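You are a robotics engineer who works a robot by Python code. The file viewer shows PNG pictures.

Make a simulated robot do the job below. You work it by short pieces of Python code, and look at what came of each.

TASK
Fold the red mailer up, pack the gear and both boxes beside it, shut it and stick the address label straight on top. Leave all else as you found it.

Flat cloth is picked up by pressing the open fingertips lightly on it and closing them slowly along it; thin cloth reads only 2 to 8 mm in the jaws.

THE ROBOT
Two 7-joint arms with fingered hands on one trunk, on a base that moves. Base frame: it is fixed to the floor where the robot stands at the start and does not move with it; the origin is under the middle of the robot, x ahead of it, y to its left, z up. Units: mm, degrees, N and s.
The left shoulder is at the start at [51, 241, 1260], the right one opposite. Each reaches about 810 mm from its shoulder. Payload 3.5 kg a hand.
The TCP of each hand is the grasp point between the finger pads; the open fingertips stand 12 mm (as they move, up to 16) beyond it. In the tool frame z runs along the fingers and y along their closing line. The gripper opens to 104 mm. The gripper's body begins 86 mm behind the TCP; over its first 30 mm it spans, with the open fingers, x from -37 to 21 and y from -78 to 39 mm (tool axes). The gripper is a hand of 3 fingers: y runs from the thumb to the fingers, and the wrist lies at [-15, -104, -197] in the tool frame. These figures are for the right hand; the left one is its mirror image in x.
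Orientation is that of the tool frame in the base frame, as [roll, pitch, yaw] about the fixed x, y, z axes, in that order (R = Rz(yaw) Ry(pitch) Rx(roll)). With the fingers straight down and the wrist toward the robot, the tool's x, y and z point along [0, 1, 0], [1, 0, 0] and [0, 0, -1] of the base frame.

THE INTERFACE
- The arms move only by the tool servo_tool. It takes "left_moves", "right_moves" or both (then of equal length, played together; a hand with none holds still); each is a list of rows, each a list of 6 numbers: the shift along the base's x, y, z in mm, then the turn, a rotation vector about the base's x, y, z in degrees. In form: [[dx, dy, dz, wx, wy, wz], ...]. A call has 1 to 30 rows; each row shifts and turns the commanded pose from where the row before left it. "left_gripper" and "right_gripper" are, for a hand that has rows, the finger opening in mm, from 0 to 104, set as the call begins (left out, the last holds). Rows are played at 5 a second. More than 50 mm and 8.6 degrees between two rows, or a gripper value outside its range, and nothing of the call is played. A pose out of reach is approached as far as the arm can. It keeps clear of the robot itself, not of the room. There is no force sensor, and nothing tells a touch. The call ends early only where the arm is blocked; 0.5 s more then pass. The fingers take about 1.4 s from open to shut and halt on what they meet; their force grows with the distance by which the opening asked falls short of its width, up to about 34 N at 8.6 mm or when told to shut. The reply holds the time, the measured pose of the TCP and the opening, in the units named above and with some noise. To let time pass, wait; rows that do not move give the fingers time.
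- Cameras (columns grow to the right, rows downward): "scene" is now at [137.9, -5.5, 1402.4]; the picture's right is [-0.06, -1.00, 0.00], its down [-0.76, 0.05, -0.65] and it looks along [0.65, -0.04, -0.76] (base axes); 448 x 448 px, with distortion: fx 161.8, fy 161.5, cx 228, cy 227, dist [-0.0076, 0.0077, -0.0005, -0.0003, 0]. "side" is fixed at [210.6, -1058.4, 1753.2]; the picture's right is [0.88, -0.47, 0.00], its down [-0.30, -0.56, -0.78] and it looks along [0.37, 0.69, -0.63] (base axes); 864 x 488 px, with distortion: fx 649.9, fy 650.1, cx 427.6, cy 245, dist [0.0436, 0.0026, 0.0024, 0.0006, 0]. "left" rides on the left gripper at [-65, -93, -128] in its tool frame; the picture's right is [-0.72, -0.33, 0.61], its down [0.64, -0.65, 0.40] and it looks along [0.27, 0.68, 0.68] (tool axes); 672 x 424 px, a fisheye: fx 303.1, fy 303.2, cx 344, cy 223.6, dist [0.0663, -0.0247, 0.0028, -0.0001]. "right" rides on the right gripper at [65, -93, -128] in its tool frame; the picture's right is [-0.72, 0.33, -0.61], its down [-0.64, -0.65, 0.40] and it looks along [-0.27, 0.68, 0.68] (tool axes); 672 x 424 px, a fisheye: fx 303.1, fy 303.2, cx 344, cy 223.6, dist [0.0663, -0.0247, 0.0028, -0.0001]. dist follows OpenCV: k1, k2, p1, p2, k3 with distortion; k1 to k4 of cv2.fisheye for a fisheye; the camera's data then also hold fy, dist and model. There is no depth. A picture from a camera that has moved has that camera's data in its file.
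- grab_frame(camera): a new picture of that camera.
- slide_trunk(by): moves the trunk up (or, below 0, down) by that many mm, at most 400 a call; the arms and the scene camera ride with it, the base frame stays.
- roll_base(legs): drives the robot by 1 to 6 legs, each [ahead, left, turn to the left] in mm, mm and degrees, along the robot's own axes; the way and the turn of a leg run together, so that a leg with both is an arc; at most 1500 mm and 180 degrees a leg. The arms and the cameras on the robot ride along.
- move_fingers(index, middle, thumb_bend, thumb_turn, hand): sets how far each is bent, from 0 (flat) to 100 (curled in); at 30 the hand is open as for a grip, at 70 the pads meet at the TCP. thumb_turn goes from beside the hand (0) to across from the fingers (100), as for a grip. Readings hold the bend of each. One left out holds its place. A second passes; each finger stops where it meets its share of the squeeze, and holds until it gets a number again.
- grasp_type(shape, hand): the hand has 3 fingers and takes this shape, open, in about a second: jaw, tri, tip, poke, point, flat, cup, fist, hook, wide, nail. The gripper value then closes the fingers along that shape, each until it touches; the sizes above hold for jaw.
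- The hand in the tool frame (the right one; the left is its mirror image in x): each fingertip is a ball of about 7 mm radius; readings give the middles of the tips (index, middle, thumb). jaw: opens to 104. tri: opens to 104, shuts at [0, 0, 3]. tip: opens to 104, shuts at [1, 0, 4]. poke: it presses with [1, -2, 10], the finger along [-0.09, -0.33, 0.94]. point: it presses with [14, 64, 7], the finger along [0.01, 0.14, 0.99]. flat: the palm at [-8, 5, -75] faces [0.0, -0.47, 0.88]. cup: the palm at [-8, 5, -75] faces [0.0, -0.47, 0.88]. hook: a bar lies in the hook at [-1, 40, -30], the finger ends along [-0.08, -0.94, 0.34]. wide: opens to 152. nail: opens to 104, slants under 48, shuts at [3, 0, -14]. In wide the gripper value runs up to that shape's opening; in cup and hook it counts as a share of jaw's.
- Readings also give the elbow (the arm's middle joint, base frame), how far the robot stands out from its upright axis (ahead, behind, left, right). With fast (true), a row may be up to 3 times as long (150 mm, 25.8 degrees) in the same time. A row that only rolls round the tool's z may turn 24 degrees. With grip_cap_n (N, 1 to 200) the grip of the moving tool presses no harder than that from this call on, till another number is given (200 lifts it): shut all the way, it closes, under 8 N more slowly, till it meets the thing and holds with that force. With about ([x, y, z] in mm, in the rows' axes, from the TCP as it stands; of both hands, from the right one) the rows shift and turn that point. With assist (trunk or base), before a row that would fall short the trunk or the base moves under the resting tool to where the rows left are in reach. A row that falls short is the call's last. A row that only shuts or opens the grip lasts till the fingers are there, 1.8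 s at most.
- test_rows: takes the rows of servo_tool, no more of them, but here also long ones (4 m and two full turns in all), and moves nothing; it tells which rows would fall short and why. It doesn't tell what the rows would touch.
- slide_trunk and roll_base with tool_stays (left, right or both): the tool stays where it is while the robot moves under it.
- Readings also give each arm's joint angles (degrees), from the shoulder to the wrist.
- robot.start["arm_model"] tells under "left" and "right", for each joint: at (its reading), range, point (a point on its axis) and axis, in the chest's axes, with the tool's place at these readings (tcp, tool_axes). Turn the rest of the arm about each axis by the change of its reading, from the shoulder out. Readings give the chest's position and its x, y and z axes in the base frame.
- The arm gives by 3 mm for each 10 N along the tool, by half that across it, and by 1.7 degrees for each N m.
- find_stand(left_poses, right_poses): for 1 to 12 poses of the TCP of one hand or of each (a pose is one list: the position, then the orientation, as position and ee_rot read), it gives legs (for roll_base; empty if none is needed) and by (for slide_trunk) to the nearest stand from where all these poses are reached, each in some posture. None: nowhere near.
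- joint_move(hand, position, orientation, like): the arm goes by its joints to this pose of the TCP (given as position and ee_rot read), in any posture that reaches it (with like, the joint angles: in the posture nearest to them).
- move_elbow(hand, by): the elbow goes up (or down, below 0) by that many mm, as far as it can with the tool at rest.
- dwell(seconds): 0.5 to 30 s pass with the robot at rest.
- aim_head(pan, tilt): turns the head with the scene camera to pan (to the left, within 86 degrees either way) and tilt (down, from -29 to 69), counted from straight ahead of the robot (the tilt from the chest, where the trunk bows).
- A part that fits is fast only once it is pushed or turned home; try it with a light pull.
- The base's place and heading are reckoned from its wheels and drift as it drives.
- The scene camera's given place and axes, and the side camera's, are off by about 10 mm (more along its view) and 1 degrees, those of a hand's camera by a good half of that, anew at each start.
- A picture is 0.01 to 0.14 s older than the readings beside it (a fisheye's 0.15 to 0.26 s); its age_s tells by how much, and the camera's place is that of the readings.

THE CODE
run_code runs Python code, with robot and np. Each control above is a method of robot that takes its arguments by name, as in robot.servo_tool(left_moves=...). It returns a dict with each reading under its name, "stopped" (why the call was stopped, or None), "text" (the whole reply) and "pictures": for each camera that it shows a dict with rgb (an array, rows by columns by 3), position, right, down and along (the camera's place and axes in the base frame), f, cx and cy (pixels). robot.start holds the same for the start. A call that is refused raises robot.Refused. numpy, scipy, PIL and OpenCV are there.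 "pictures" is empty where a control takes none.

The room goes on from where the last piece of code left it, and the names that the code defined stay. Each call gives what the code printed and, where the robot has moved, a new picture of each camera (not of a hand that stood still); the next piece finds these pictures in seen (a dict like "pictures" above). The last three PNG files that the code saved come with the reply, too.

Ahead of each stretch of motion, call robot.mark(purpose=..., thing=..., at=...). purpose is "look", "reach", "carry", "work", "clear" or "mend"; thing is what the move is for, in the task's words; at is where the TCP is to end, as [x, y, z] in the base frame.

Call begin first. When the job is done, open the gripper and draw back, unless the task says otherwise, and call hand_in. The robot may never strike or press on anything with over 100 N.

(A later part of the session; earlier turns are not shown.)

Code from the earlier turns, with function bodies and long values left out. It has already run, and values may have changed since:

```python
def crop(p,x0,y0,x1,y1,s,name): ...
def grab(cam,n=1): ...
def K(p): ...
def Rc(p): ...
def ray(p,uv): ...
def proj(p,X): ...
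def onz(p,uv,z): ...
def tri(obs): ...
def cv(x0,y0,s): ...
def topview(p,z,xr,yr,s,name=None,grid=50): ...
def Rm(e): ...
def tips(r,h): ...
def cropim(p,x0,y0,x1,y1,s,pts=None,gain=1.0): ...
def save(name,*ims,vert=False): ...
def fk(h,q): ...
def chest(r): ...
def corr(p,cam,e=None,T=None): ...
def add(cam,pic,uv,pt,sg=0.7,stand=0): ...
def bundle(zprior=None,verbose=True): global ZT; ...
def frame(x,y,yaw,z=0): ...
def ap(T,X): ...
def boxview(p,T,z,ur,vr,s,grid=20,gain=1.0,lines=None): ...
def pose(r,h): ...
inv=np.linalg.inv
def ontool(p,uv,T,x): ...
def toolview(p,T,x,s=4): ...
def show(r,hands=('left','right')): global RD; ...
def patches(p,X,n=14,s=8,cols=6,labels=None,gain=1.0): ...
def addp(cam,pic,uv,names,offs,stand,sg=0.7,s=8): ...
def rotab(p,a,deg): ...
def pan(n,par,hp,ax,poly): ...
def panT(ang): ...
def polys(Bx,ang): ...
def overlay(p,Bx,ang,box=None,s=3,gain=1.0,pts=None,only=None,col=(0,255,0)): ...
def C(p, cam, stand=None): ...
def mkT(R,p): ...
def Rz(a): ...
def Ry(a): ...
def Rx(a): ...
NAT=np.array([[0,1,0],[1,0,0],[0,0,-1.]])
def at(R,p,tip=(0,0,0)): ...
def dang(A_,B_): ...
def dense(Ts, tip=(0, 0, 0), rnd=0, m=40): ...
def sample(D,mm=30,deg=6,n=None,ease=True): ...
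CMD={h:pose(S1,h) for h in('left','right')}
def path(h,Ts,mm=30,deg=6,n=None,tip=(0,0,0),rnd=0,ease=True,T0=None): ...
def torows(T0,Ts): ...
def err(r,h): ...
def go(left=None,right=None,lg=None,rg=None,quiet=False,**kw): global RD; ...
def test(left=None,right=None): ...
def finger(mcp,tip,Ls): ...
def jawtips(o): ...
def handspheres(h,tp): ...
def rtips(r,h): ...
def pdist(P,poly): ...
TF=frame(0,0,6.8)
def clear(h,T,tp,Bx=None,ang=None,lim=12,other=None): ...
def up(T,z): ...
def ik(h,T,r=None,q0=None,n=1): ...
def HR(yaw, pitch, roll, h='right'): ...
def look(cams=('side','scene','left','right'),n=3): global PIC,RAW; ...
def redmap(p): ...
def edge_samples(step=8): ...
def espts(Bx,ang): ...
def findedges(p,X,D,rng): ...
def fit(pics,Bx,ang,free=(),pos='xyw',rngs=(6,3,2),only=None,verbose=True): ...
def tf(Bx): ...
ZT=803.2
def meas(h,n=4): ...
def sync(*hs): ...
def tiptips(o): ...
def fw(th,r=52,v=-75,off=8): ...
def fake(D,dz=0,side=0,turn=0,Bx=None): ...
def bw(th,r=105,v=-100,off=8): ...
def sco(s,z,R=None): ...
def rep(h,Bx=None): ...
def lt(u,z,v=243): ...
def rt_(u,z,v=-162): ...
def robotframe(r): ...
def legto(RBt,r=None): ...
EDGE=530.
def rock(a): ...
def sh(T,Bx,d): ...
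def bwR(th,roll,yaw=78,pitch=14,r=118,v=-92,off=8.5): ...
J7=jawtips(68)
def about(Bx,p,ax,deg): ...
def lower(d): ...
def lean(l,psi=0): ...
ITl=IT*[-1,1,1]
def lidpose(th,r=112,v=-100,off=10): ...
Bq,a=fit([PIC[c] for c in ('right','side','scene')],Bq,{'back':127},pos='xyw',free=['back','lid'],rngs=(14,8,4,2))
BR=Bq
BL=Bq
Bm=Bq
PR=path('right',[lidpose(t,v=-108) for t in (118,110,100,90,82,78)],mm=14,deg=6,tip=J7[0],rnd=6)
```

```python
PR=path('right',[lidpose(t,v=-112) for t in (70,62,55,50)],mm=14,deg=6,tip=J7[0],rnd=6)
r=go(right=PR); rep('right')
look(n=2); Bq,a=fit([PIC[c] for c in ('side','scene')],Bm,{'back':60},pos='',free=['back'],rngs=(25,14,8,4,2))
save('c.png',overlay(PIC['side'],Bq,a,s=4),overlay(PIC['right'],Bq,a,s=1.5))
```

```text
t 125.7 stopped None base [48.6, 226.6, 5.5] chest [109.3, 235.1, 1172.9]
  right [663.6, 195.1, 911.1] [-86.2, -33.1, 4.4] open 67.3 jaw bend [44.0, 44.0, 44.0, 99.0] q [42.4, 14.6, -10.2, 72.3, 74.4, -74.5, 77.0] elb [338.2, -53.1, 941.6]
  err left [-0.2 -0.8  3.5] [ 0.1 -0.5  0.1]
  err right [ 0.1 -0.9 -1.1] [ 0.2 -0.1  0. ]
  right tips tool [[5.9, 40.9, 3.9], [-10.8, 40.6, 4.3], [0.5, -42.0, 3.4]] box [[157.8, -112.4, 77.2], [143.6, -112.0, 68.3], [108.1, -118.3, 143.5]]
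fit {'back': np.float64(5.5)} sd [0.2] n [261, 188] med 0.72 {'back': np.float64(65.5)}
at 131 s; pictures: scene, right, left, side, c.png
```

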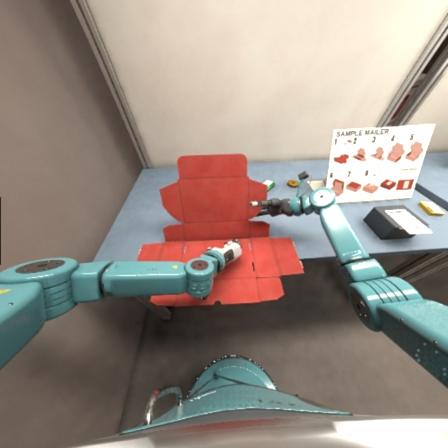

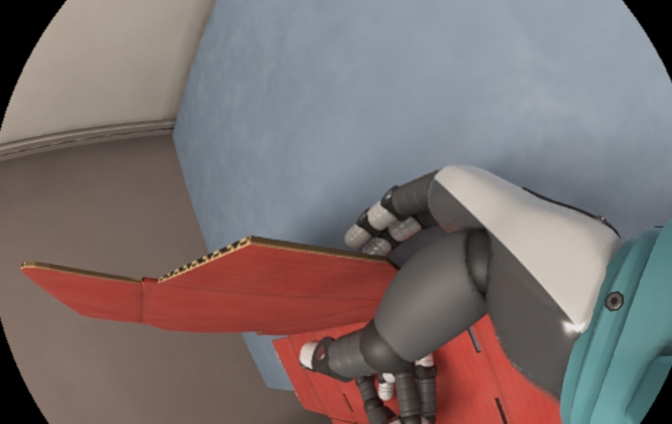

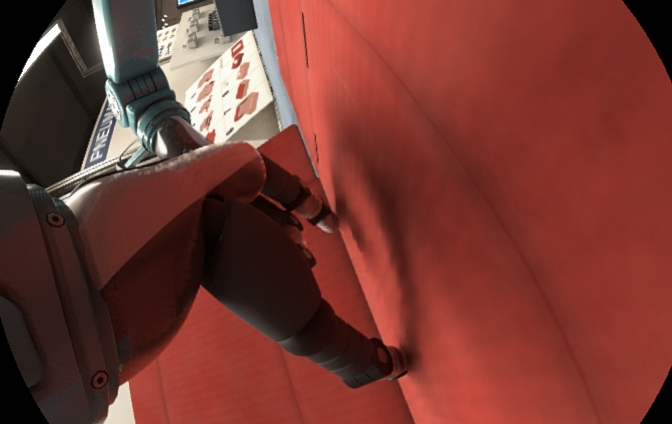

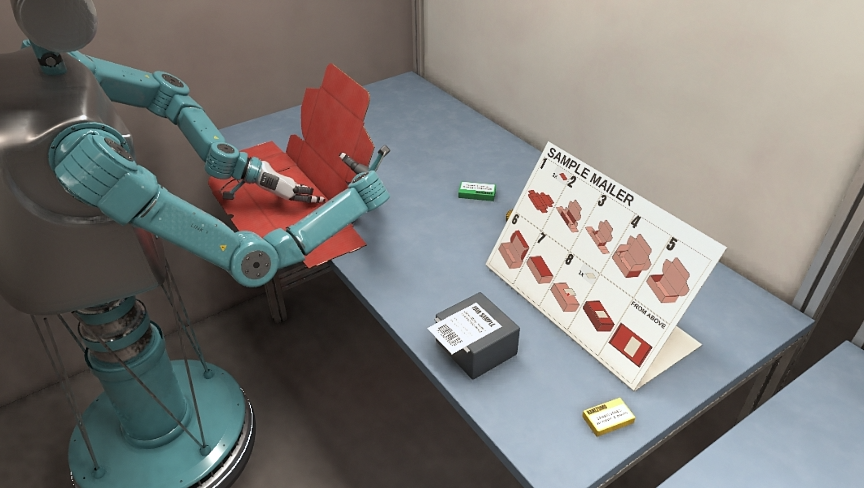

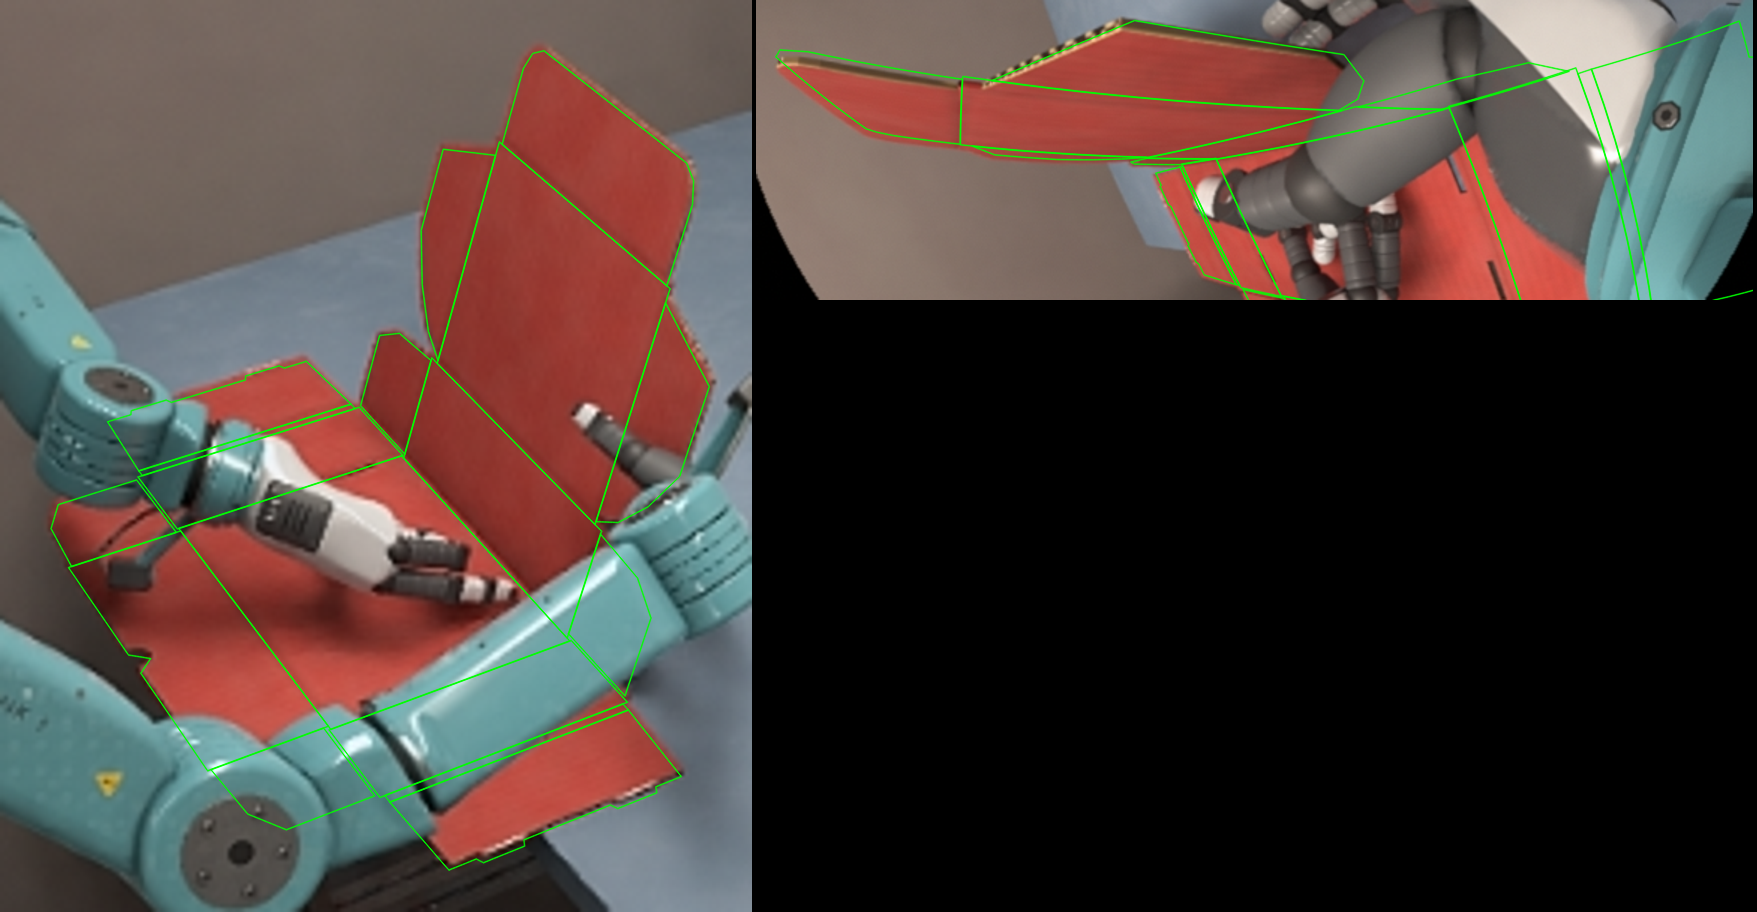

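```python
def lidpose(th,r=132,v=-116,off=9):
    k=[50,70,90,110,130,145,160]
    return BR@at(HR(np.interp(th,k,[92,96,99,100,98,95,92]),np.interp(th,k,[-3,-2,0,3,7,11,14]),np.interp(th,k,[147,136,124,112,100,90,82])),bw(th,r,v,off),J7[1])
for t in (60,70,90,110,130,145,158):
    T=lidpose(t); q,e,pts=ik('right',T); print(t,clear('right',T,J7,BR,{'back':t},lim=14),q.round(),round(e),ap(inv(BR),pts[[3,5]]).round().tolist())
HL=mkT(Rz(-28)@NAT,[20,243,0]); 
print(ap(HL,np.array([ITl,[0,-59,2]])).round(),ap(inv(TF)@BL@HL,np.array([ITl,[0,-59,2]])).round())
for t in (90,130,160): print(clear('left',up(BL@HL,7),tiptips(104),BL,{'back':t},lim=25))
q,e,pts=ik('left',up(BL@HL,7)); print(q.round(),ap(inv(TF),pts[[3,5]]).round())
```

```text
60 {'lid': (1, 'middle3'), 'dustR': (1, 'middle3')} [ 45.  15. -10.  75.  75. -76.  76.] 0 [[-199.0, -349.0, 147.0], [72.0, -328.0, 211.0]]
70 {'lid': (1, 'middle3'), 'dustR': (1, 'middle3')} [ 41.  17.  -9.  83.  76. -75.  74.] 0 [[-218.0, -356.0, 134.0], [49.0, -331.0, 215.0]]
90 {'lid': (1, 'middle3'), 'dustR': (1, 'middle3')} [ 30.  18.  -5.  97.  78. -72.  66.] 0 [[-263.0, -366.0, 109.0], [-3.0, -334.0, 209.0]]
110 {'lid': (1, 'middle3'), 'dustR': (1, 'middle3')} [ 18.  18.  -2. 109.  79. -68.  53.] 0 [[-319.0, -367.0, 88.0], [-59.0, -335.0, 187.0]]
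130 {'lid': (1, 'middle3'), 'dustR': (1, 'middle3')} [  5.  15.   1. 116.  80. -62.  36.] 0 [[-383.0, -356.0, 75.0], [-115.0, -332.0, 152.0]]
145 {'lid': (1, 'middle3'), 'dustR': (0, 'thumb1')} [ -3.  11.   3. 117.  82. -58.  17.] 0 [[-429.0, -338.0, 72.0], [-153.0, -326.0, 116.0]]
158 {'lid': (1, 'middle3'), 'dustR': (-3, 'thumb1')} [ -8.   7.   5. 115.  85. -58.   0.] 0 [[-456.0, -315.0, 72.0], [-177.0, -323.0, 83.0]]
[[ 70. 215.  -3.]
 [-32. 271.  -2.]] [[636. 451. 800.]
 [536. 511. 801.]]
{'table': (-1, 'thumb3'), 'ebL': (11, 'index2'), 'outL': (8, 'index3'), 'topL': (1, 'index3'), 'inL': (-3, 'thumb3')}
{'table': (-1, 'thumb3'), 'ebL': (9, 'index2'), 'outL': (8, 'index3'), 'topL': (1, 'index3'), 'inL': (-3, 'thumb3')}
{'table': (-1, 'thumb3'), 'ebL': (10, 'index3'), 'outL': (8, 'index3'), 'topL': (1, 'index3'), 'inL': (-3, 'thumb3')}
[ 69.  65. -85. 108.  56. -38.  25.] [[ 302.  719. 1097.]
 [ 504.  547. 1007.]]
at 131 s; pictures: none, as the robot has not moved
```

```python
def armcheck(h,P,step=2,lim=None):
    q=None; out=[]
    for T in list(P[::step])+[P[-1]]:
        q,e,pts=ik(h,T,q0=q); out.append(np.r_[ap(inv(TF),pts[3]),ap(inv(TF),pts[5]),e])
    out=np.array(out); print(h,'elbow l',out[:,1].min().round(),out[:,1].max().round(),'elbow z min',out[:,2].min().round(),'f there',out[out[:,2].argmin(),0].round(),'wrist l',out[:,4].min().round(),out[:,4].max().round(),'z min',out[:,5].min().round(),'ik err',out[:,6].max().round(1),'q',q.round())
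for yw,rl in ((-28,0),(-15,-10),(-20,0)):
    HL=at(Rz(yw)@Rx(rl)@NAT,[68,222,0],ITl)
    PL=path('left',[sh(CMD['left'],BL,[-6,0,20]),BL@mkT(Rz(-50)@Ry(-20)@NAT,[-10,120,60]),up(BL@HL,32),up(BL@HL,14)],mm=35,deg=8,rnd=30)+[up(BL@HL,9.5),up(BL@HL,6.5),up(BL@HL,4.5)]
    armcheck('left',PL); print(len(PL),ap(HL,[0,-59,2]).round(),[clear('left',PL[-1],tiptips(104),BL,{'back':t},lim=20) for t in (130,160)])
print([clear('left',T,tiptips(104),BL,{'back':66},lim=6) for T in PL])
```

```text
left elbow l 562.0 726.0 elbow z min 1010.0 f there 398.0 wrist l 289.0 554.0 z min 953.0 ik err 0.0 q [ 78.  66. -96. 108.  56. -34.  27.]
16 [-34. 278.   1.] [{'table': (-1, 'thumb3'), 'ebL': (15, 'index2'), 'outL': (15, 'index3'), 'topL': (8, 'index3'), 'inL': (-3, 'thumb3')}, {'table': (-1, 'thumb3'), 'ebL': (17, 'index3'), 'outL': (15, 'index3'), 'topL': (8, 'index3'), 'inL': (-3, 'thumb3')}]
left elbow l 562.0 728.0 elbow z min 1010.0 f there 398.0 wrist l 289.0 555.0 z min 954.0 ik err 0.0 q [ 74.  67. -92. 109.  53. -34.  45.]
17 [-44. 253.   1.] [{'table': (-1, 'index3'), 'ebL': (17, 'index3'), 'outL': (15, 'index3'), 'topL': (8, 'index3'), 'inL': (-3, 'thumb3')}, {'table': (-1, 'index3'), 'ebL': (17, 'index3'), 'outL': (15, 'index3'), 'topL': (8, 'index3'), 'inL': (-3, 'thumb3')}]
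left elbow l 562.0 725.0 elbow z min 1010.0 f there 398.0 wrist l 289.0 535.0 z min 953.0 ik err 0.0 q [ 74.  66. -92. 112.  45. -41.  44.]
17 [-41. 263.   1.] [{'table': (-1, 'index3'), 'ebL': (15, 'index2'), 'outL': (15, 'index3'), 'topL': (8, 'index3'), 'inL': (-3, 'thumb3')}, {'table': (-1, 'index3'), 'ebL': (17, 'index3'), 'outL': (15, 'index3'), 'topL': (8, 'index3'), 'inL': (-3, 'thumb3')}]
[{}, {}, {}, {}, {}, {}, {}, {}, {}, {}, {}, {}, {}, {}, {'table': (4, 'index3'), 'inL': (2, 'thumb3')}, {'table': (1, 'index3'), 'inL': (-1, 'thumb3')}, {'table': (-1, 'index3'), 'inL': (-3, 'thumb3')}]
at 131 s; pictures: none, as the robot has not moved
```

```python
HL=at(Rz(-26)@NAT,[69,221,0],ITl)
robot.mark(purpose='reach',thing='red mailer',at=[float(x) for x in up(BL@HL,5)[:3,3].round()])
PL=path('left',[sh(CMD['left'],BL,[-6,0,20]),BL@mkT(Rz(-45)@Ry(-15)@NAT,[-5,140,55])],mm=35,deg=8,rnd=30)
r=go(left=PL); print(ap(inv(TF),r['left_elbow']).round(),r['stands out'])
PL=path('left',[up(BL@HL,32),up(BL@HL,14)],mm=35,deg=8,rnd=20); armcheck('left',PL)
```

```text
t 135.5 stopped None base [48.6, 226.6, 5.5] chest [109.5, 235.7, 1172.6]
  left [509.3, 440.0, 856.6] [165.0, -0.1, 49.6] open 100.7 tip bend [31.0, 93.0, 30.0, 97.0] q [70.6, 64.2, -87.2, 120.1, 45.7, -27.2, 27.3] elb [223.4, 749.8, 1098.8]
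  err left [ 1.  -2.8 -1.6] [ 0.1 -0.1  0.2]
  err right [ 0.3 -0.8  0.6] [ 0.2 -0.1  0.1]
[ 311.  718. 1099.] [651.0, 240.0, 564.0, 371.0]
left elbow l 721.0 726.0 elbow z min 1101.0 f there 303.0 wrist l 510.0 549.0 z min 1017.0 ik err 0.0 q [ 73.  67. -89. 110.  54. -39.  29.]
at 136 s; pictures: scene, left, side
```

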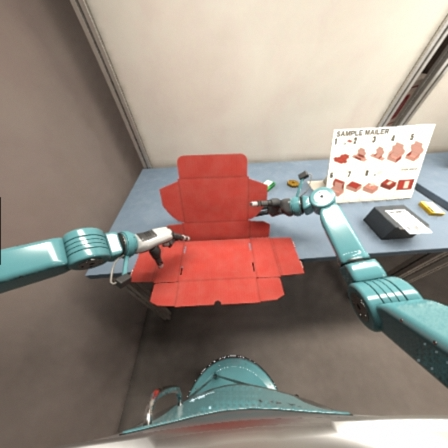

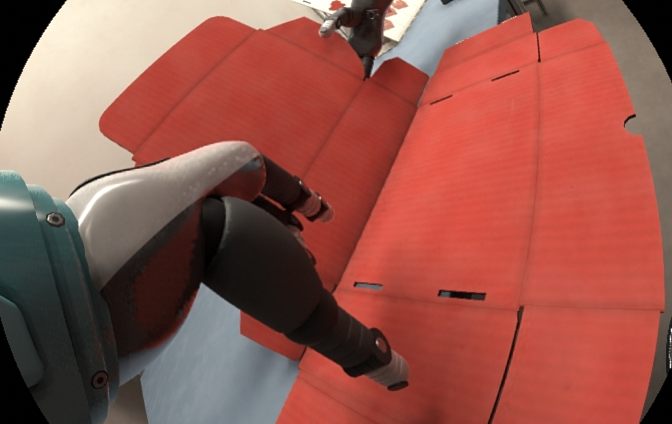

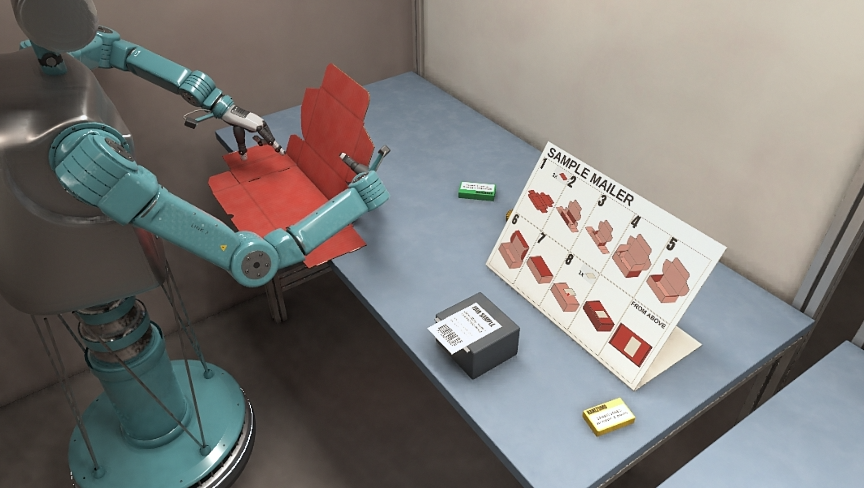

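```python
r=robot.move_elbow(hand='left',by=-120); show(r,('left',)); print(r['stands out']); sync('left')
look(n=2); BL,a=fit([PIC['left']],Bm,{'back':65.5},free=['back']); print(tf(BL))
Bm,a=fit([PIC['left'],PIC['side'],PIC['scene']],Bm,a,free=['back']); print(tf(Bm))
PL=path('left',[up(BL@HL,34),up(BL@HL,14)],mm=30,deg=8,rnd=20)+[up(BL@HL,9.5),up(BL@HL,6.5),up(BL@HL,4.5)]; armcheck('left',PL)
r=go(left=PL); rep('left'); print(r['stands out'])
```

```text
t 137.3 stopped None base [48.6, 226.6, 5.5] chest [108.8, 236.0, 1172.5]
  left [509.3, 441.3, 857.1] [165.0, -0.1, 49.6] open 100.7 tip bend [31.0, 93.0, 30.0, 97.0] q [26.2, 48.6, -30.5, 119.9, 54.8, -50.9, -3.5] elb [172.7, 699.1, 975.9]
[651.0, 240.0, 535.0, 371.0]
sync left [ 1.  -1.5 -1.1] 0.2
fit {'x': np.float64(-4.3), 'y': np.float64(0.4), 'w': np.float64(0.5), 'back': np.float64(0.5)} sd [0.1 0.4 0.1 0.1] n [165] med 0.36 {'back': np.float64(66.0)}
(array([552.1, 240. , 803.2]), array([ 0.  ,  0.  , -1.83]))
fit {'x': np.float64(-1.2), 'y': np.float64(3.5), 'w': np.float64(-0.5), 'back': np.float64(-0.2)} sd [0.4 0.6 0.1 0.2] n [134, 235, 184] med 0.68 {'back': np.float64(65.8)}
(array([555.3, 243. , 803.2]), array([ 0.  ,  0.  , -2.86]))
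left elbow l 680.0 693.0 elbow z min 980.0 f there 252.0 wrist l 506.0 549.0 z min 1008.0 ik err 0.0 q [ 27.  52. -28. 111.  49. -60.   8.]
t 139.6 stopped None base [48.6, 226.5, 5.5] chest [108.6, 235.9, 1172.6]
  left [516.2, 549.7, 811.7] [179.9, 0.0, 68.8] open 100.6 tip bend [31.0, 93.0, 29.0, 97.0] q [26.5, 52.4, -28.3, 110.8, 49.5, -60.0, 8.3] elb [167.1, 717.2, 990.6]
  err left [ 0.2 -1.8  1.2] [-0.  -0.1 -0.2]
  err right [ 0.2 -0.8  0.6] [ 0.2 -0.1  0.1]
  left tips tool [[0.0, 57.6, 2.2], [9.4, -4.7, -47.4], [0.4, -59.8, 2.1]] box [[69.4, 220.0, 6.4], [17.6, 255.9, 55.9], [-35.8, 272.1, 6.3]]
[651.0, 240.0, 549.0, 371.0]
at 140 s; pictures: scene, left, side
```

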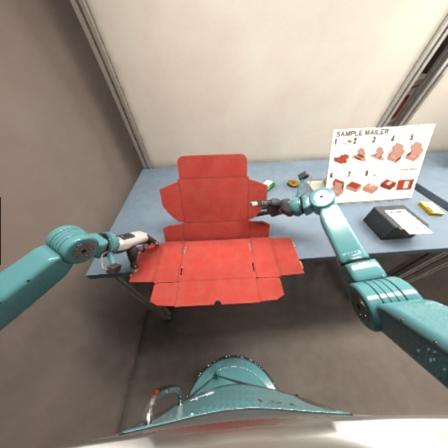

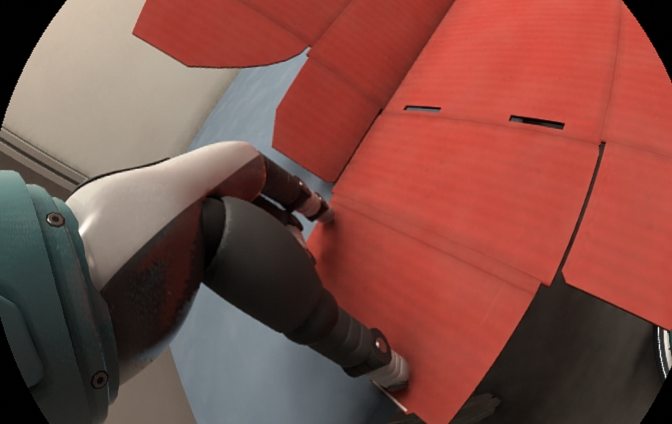

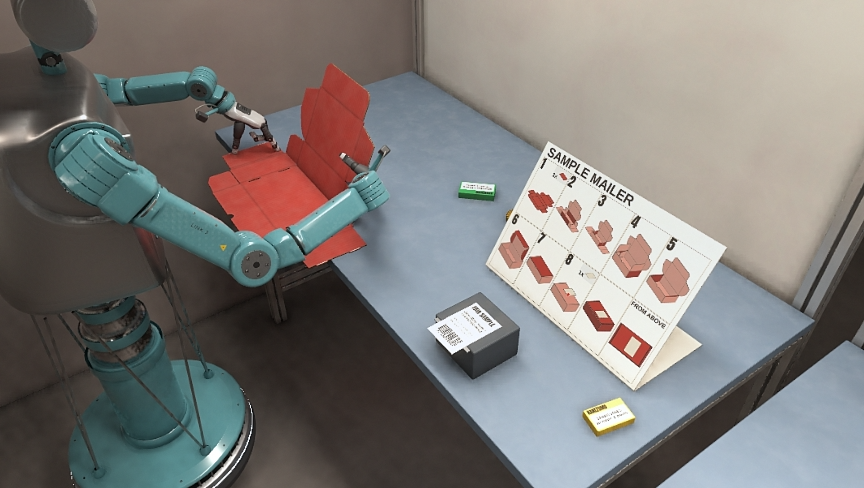

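```python
robot.mark(purpose='work',thing="red mailer's back wall",at=[float(x) for x in lidpose(158)[:3,3].round()])
PR=path('right',[lidpose(t) for t in (60,68,76,84,92,100,108,116,124)],mm=16,deg=6,tip=J7[1],rnd=8)
r=go(left=[up(CMD['left'],-2)],right=PR); rep('left'); rep('right')
look(n=1); Bq,a=fit([PIC[c] for c in ('left','side','scene')],Bm,{'back':123},pos='xyw',free=['back','lid'],rngs=(14,8,4,2)); print(tf(Bq))
save('c.png',overlay(PIC['side'],Bq,a,s=4),overlay(PIC['scene'],Bq,a,s=4))
```

```text
t 142.9 stopped None base [48.6, 226.5, 5.5] chest [108.5, 235.9, 1172.6]
  left [516.5, 550.6, 811.4] [180.0, 0.1, 68.7] open 90.4 tip bend [30.0, 93.0, 36.0, 99.0] q [26.6, 52.3, -28.4, 110.6, 49.6, -60.0, 8.0] elb [169.4, 715.5, 993.2]
  right [510.4, 177.0, 936.6] [-113.2, -75.4, 35.4] open 67.0 jaw bend [44.0, 44.0, 44.0, 99.0] q [9.0, 18.2, -0.7, 114.4, 80.2, -62.1, 42.2] elb [189.7, -96.1, 885.7]
  err left [ 0.5 -0.9  2.9] [-0.1  0.  -0.3]
  err right [ 1.9 -1.3 -0.8] [ 0.1 -0.1 -0.1]
  left tips tool [[0.3, 58.8, 1.7], [9.4, -4.7, -47.4], [-0.3, -57.9, 0.3]] box [[70.9, 220.5, 6.5], [18.1, 256.8, 55.6], [-34.0, 271.6, 7.9]]
  right tips tool [[5.9, 40.9, 3.9], [-10.8, 40.6, 4.3], [0.5, -42.0, 3.4]] box [[16.8, -115.7, 129.2], [12.8, -117.5, 113.1], [-64.4, -126.8, 143.3]]
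fit {'x': np.float64(-13.6), 'y': np.float64(-6.7), 'w': np.float64(0.7), 'back': np.float64(-19.3), 'lid': np.float64(32.7)} sd [0.6 0.8 0.2 0.9 1.3] n [16, 115, 106] med 1.21 {'back': np.float64(103.7), 'lid': np.float64(32.7)}
(array([541.4, 237. , 803.2]), array([ 0.  ,  0.  , -2.19]))
at 146 s; pictures: scene, right, left, side, c.png
```

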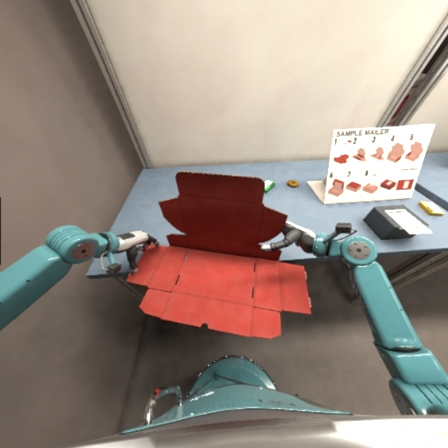

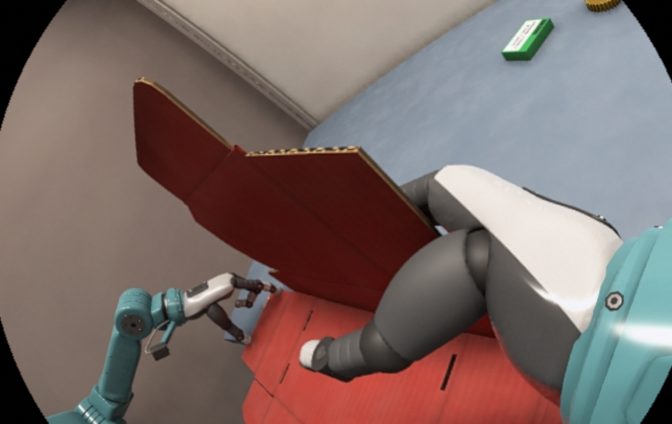

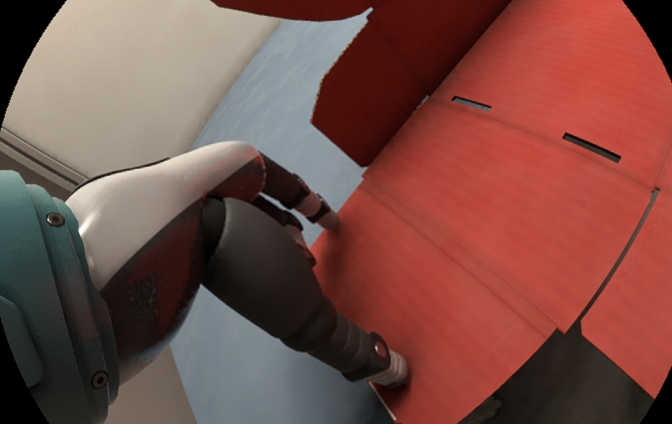

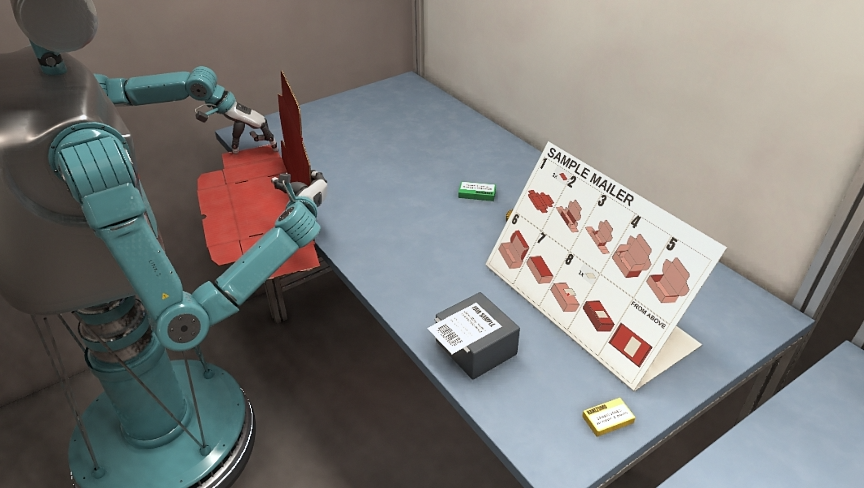

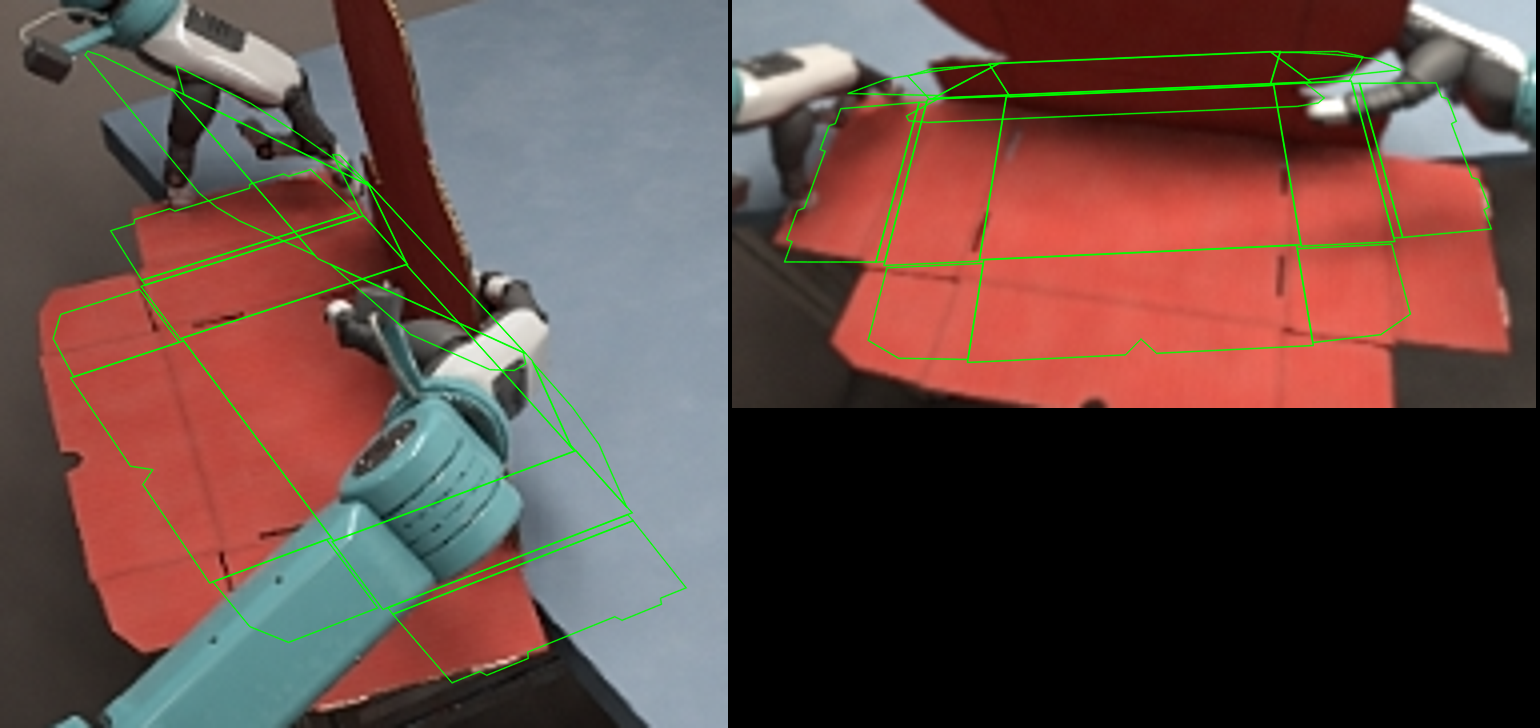

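```python
look(n=2)
Bg=Bm@rotab([20,245,0],[0,0,1],-13)
Bq,a=fit([PIC[c] for c in ('side','scene','right')],Bg,{'back':93},pos='xyw',free=['back'],rngs=(20,14,8,4,2)); print(tf(Bq))
Bq3,a3=fit([PIC[c] for c in ('side','scene','right','left')],Bq,a,pos='xyzrpw',free=['back','lid','dustR'],rngs=(8,4,2)); print(tf(Bq3))
save('c.png',overlay(PIC['side'],Bq,a,s=4),overlay(PIC['scene'],Bq,a,s=4)); save('a.png',overlay(PIC['left'],Bq,a,s=2))
print(ap(inv(Bq),tips(RD,'left')).round(1),ap(inv(Bq),tips(RD,'right')).round(1)); print(ap(inv(Bq)@TF,[[EDGE,500,ZT],[EDGE,240,ZT],[EDGE,0,ZT]]).round())
```

```text
fit {'x': np.float64(-3.9), 'y': np.float64(-10.1), 'w': np.float64(1.0), 'back': np.float64(-8.7)} sd [0.4 0.7 0.1 0.1] n [232, 183, 111] med 0.76 {'back': np.float64(84.3)}
(array([494.8, 247.8, 803.2]), array([  0.  ,   0.  , -14.86]))
fit {'x': np.float64(0.3), 'y': np.float64(-2.9), 'z': np.float64(1.1), 'r': np.float64(0.3), 'p': np.float64(0.4), 'w': np.float64(-0.1), 'back': np.float64(1.1), 'lid': np.float64(-0.9), 'dustR': np.float64(-7.8)} sd [0.3 0.2 0.4 0.1 0.2 0.1 0.6 0.7 2.2] n [239, 184, 110, 35] med 0.66 {'back': np.float64(85.4), 'lid': np.float64(-0.9), 'dustR': np.float64(-7.8)}
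(array([494.4, 245. , 804.3]), array([  0.31,   0.43, -15.  ]))
[[ 76.8 238.    6.5]
 [ 17.1 261.4  55.6]
 [-36.9 264.1   7.9]] [[ 103.  -101.7  129.2]
 [  99.5 -104.3  113.1]
 [  26.2 -130.1  143.3]]
[[ -31.  253.    0.]
 [  36.    1.    0.]
 [  98. -231.    0.]]
at 152 s; pictures: c.png, a.png
```

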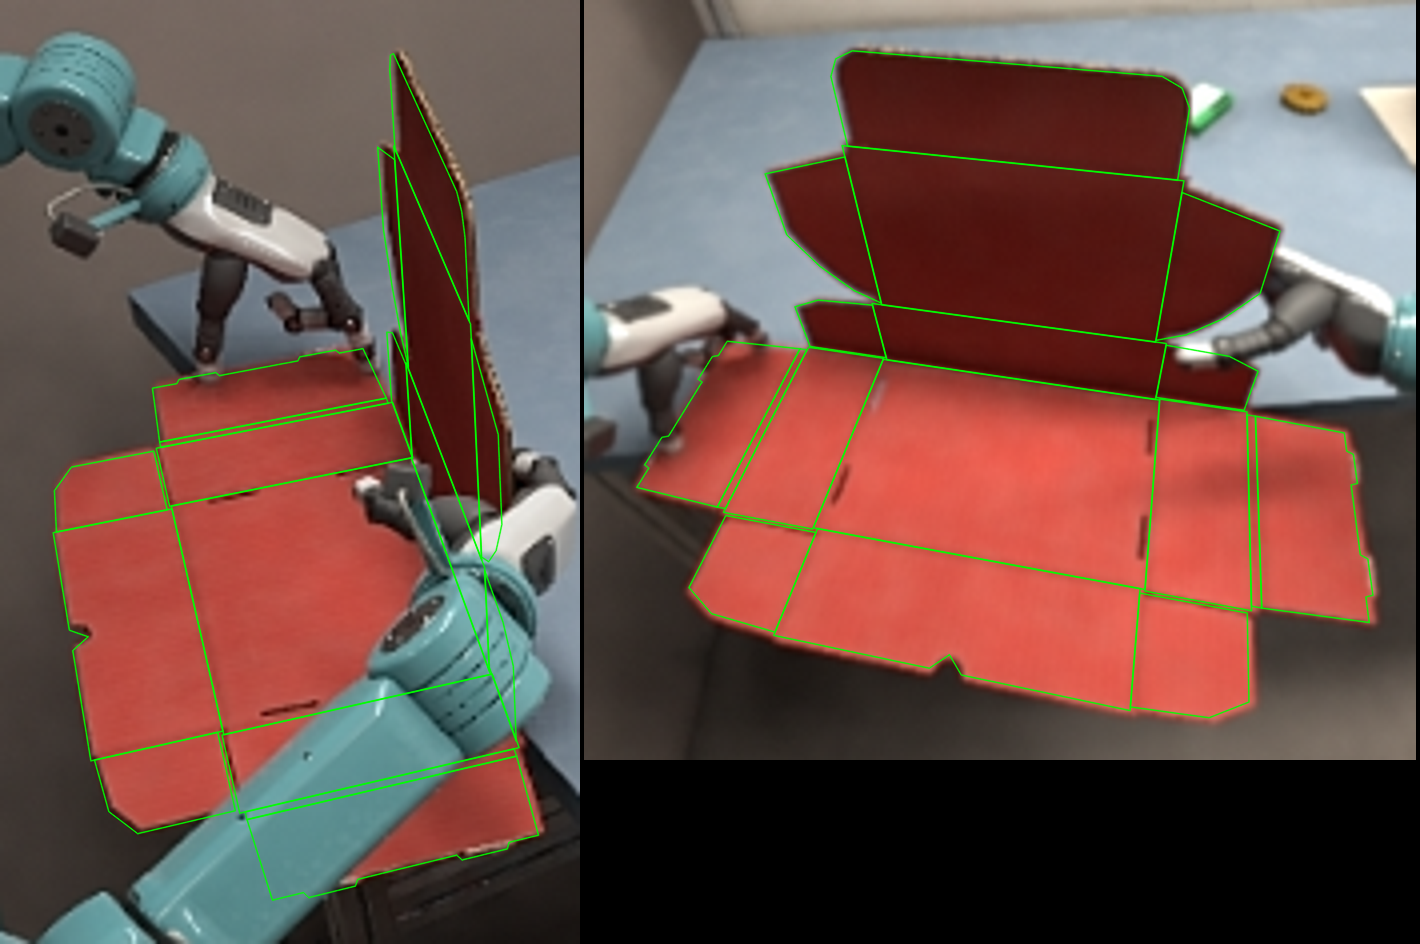

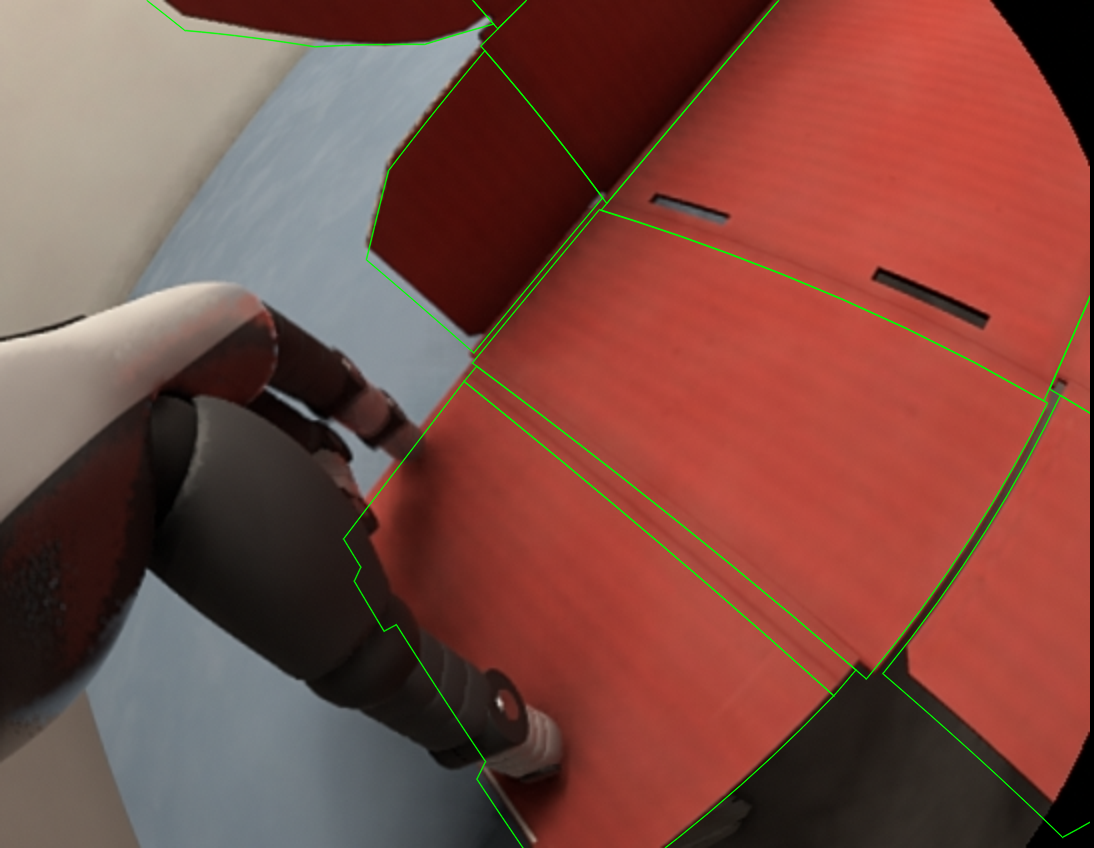

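```python
Bm=frame(*(Bq3[:2,3]+Bq[:2,3])/2,np.degrees(np.arctan2(Bq[1,0],Bq[0,0])),ZT); BR=Bm; BL=Bm
def pinchlid(Bx,th,r=126,v=-113,yaw=90): 
    return Bx@rotab([78,0,-1],[0,-1,0],th)@at(HR(yaw,0,180),[78+r,v,-1],[0,0,3])
Tp=pinchlid(Bm,67); print(clear('right',Tp,J7,Bm,{'back':67},lim=15),clear('right',Tp,jawtips(2),Bm,{'back':67},lim=15),dang(Tp,CMD['right']))
PR=path('right',[Tp],mm=12,deg=4); print(len(PR)); test(right=PR)
B2=TF@frame(645,215,0,ZT)
for yw in (90,82): q,e,pts=ik('right',pinchlid(B2,67,yaw=yw)); print(q.round(),e)
print(ik('right',pinchlid(B2,67))[2][5])
```

```text
{'dustR': (10, 'palm')} {'lid': (0, 'thumb3'), 'dustR': (0, 'thumb3')} 24.18685222807778
8
right every row is in reach
right fingertips at the last pose, as now bent (base frame): [[612.0, 167.0, 908.0], [606.0, 168.0, 892.0], [534.0, 177.0, 934.0]]
[ 60.   7.  -1.  33.  83. -61.  19.] 0.01842382927910086
[ 57.   6.   3.  33.  88. -60.  17.] 0.018876881080815037
[677.06290573 -18.18328847 945.04671841]
at 155 s; pictures: scene, side
```

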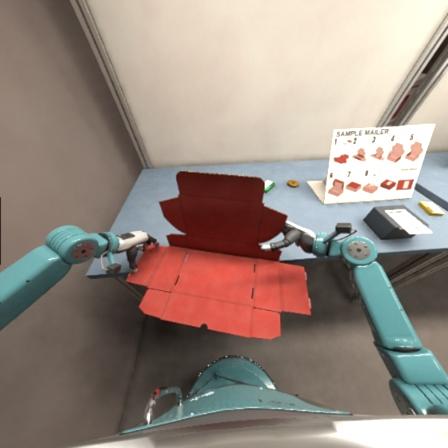

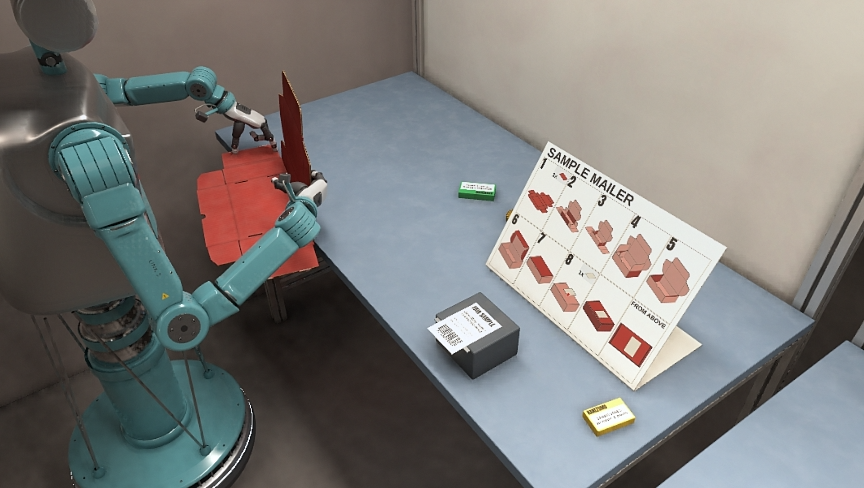

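```python
robot.mark(purpose='mend',thing='red mailer',at=[float(x) for x in Tp[:3,3].round()])
go(right=PR,quiet=True); r=go(right=[Tp],rg=0,grip_cap_n=12); rep('right')
look(n=1); Bq,a=fit([PIC[c] for c in ('side','scene','right')],Bm,{'back':67},pos='xyw',free=['back'],rngs=(10,4,2)); print(tf(Bq))
save('c.png',overlay(PIC['side'],Bq,a,s=4),overlay(PIC['scene'],Bq,a,s=4))
```

```text
t 161.6 stopped None base [48.6, 226.6, 5.5] chest [108.7, 235.9, 1172.2]
  right [571.8, 169.5, 919.4] [-89.8, -67.1, -8.3] open 1.3 jaw bend [70.0, 70.0, 69.0, 100.0] q [7.3, 13.0, -2.3, 113.0, 61.6, -47.5, 63.0] elb [177.3, -68.2, 875.9]
  err left [ 1.1 -1.2  4.1] [-0.3 -0.6 -0.3]
  err right [ 0.1 -1.   1.2] [ 0.1 -0.1 -0.1]
  right tips tool [[6.1, 5.6, 3.0], [-10.9, 6.2, 2.0], [0.4, -7.5, 2.6]] box [[135.1, -114.0, 119.6], [129.0, -115.0, 103.7], [120.8, -114.4, 119.5]]
fit {'x': np.float64(-1.1), 'y': np.float64(1.7), 'w': np.float64(-0.1), 'back': np.float64(0.2)} sd [0.3 0.2 0.1 0.1] n [263, 159, 92] med 0.67 {'back': np.float64(67.2)}
(array([493.9, 248.4, 803.2]), array([  0.,   0., -15.]))
at 165 s; pictures: scene, right, side, c.png
```

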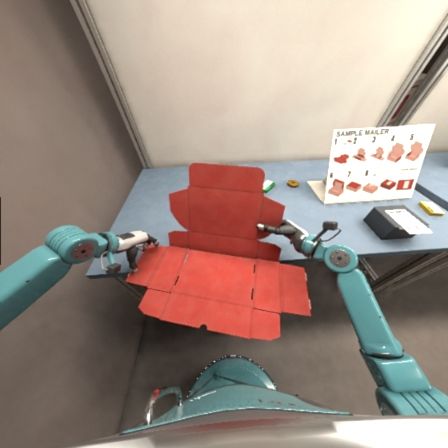

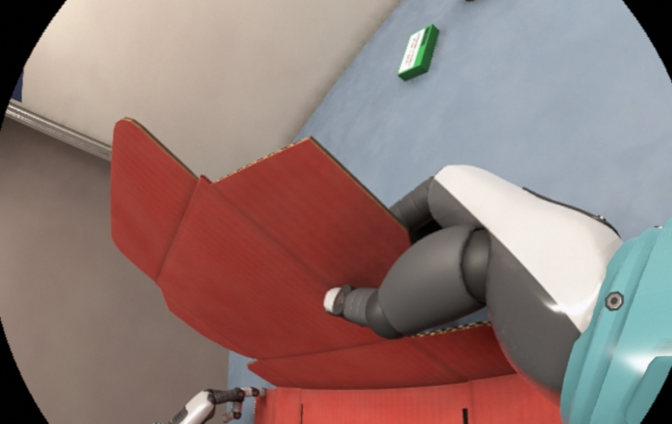

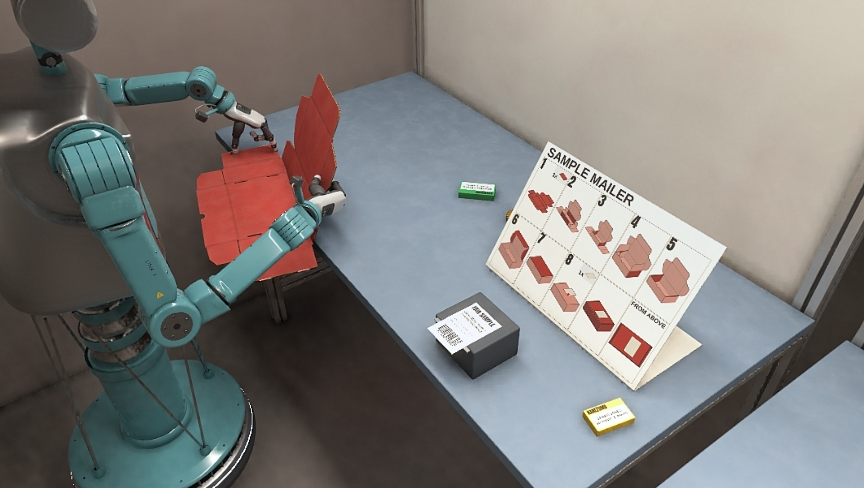

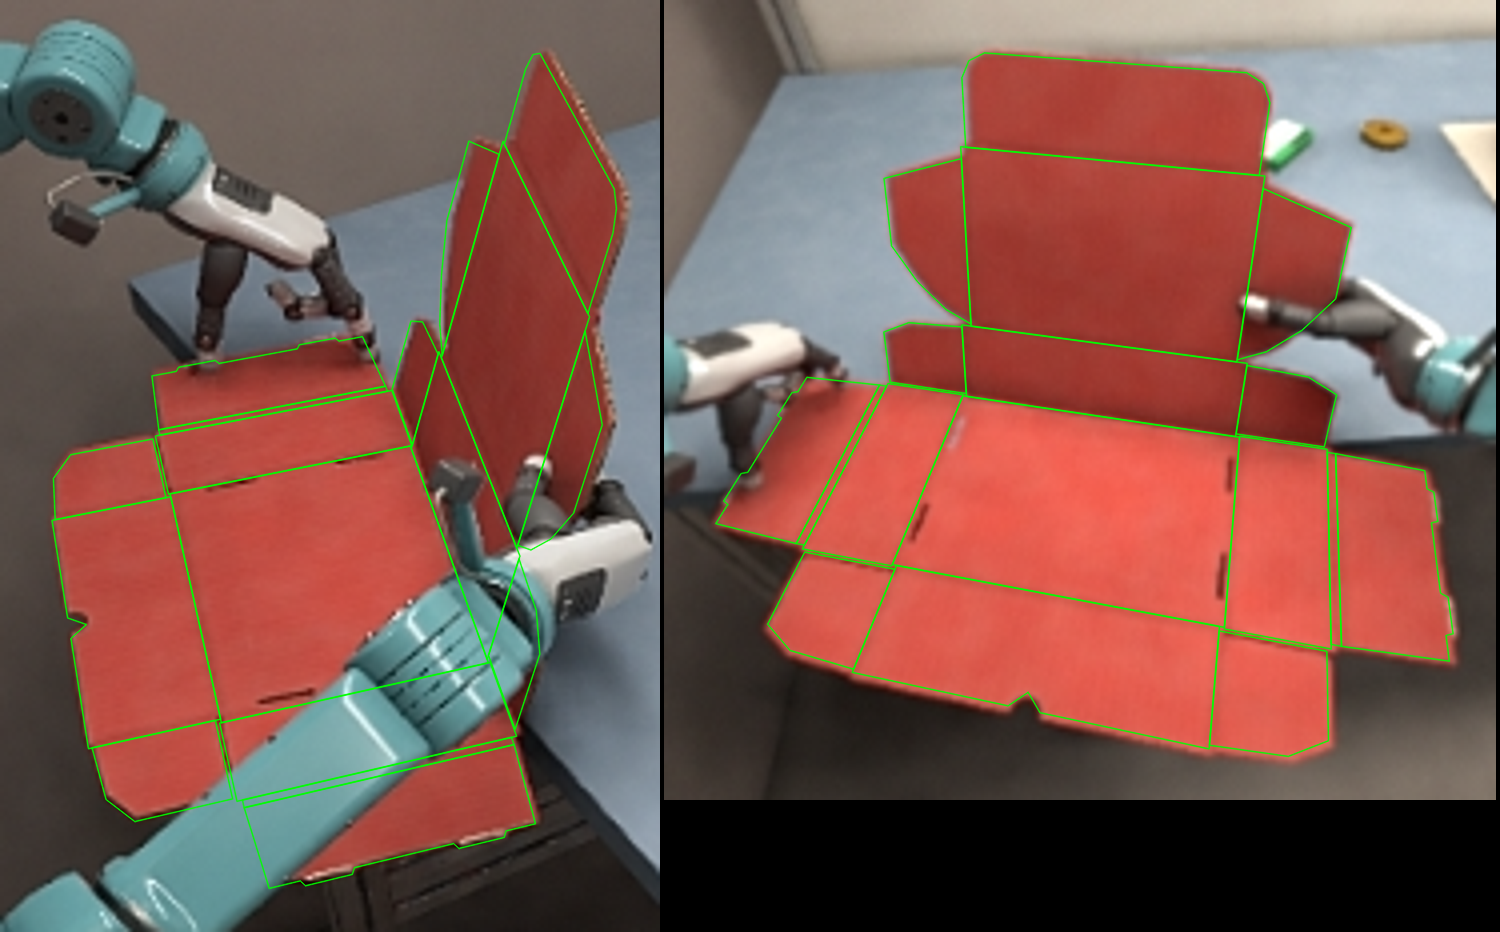

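```python
Bm=Bq; B2=TF@frame(638,220,0,ZT)
HL=at(lean(42),[73,-50,11],ITl)
PL=path('left',[up(CMD['left'],22),Bm@mkT(Rz(-55)@Ry(-20)@NAT,[10,130,55]),sh(Bm@HL,Bm,[-22,0,14]),Bm@HL],mm=35,deg=8,rnd=25); n1=len(PL)
print([clear('left',T,tiptips(104),Bm,{'back':67},lim=4,other=(CMD['right'],jawtips(2))) for T in PL])
BP=sample(dense([Bm,TF@frame(560,238,-4,ZT),B2],rnd=30),mm=14,deg=2)
GR=inv(Bm)@CMD['right']
PR=[CMD['right']]*(n1-1)+[up(CMD['right'],4)]+[up(b@GR,5 if i<6 else (2 if i==6 else 0)) for i,b in enumerate(BP)]
PL+=[b@HL for b in BP]; test(PL,PR); armcheck('left',PL); print(len(PL))
```

```text
[{}, {}, {}, {}, {}, {}, {}, {}, {}, {}, {}, {}, {}, {}, {'floor': (4, 'index3'), 'back': (0, 'thumb3')}]
left every row is in reach
left fingertips at the last pose, as now bent (base frame): [[686.0, 262.0, 815.0], [652.0, 311.0, 859.0], [671.0, 370.0, 817.0]]
right every row is in reach
right fingertips at the last pose, as now bent (base frame): [[757.0, 195.0, 921.0], [751.0, 194.0, 906.0], [743.0, 192.0, 921.0]]
left elbow l 507.0 696.0 elbow z min 933.0 f there 320.0 wrist l 332.0 549.0 z min 974.0 ik err 0.0 q [ 49.  14. -47.  78.  44. -45. -65.]
27
at 167 s; pictures: scene, side
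```

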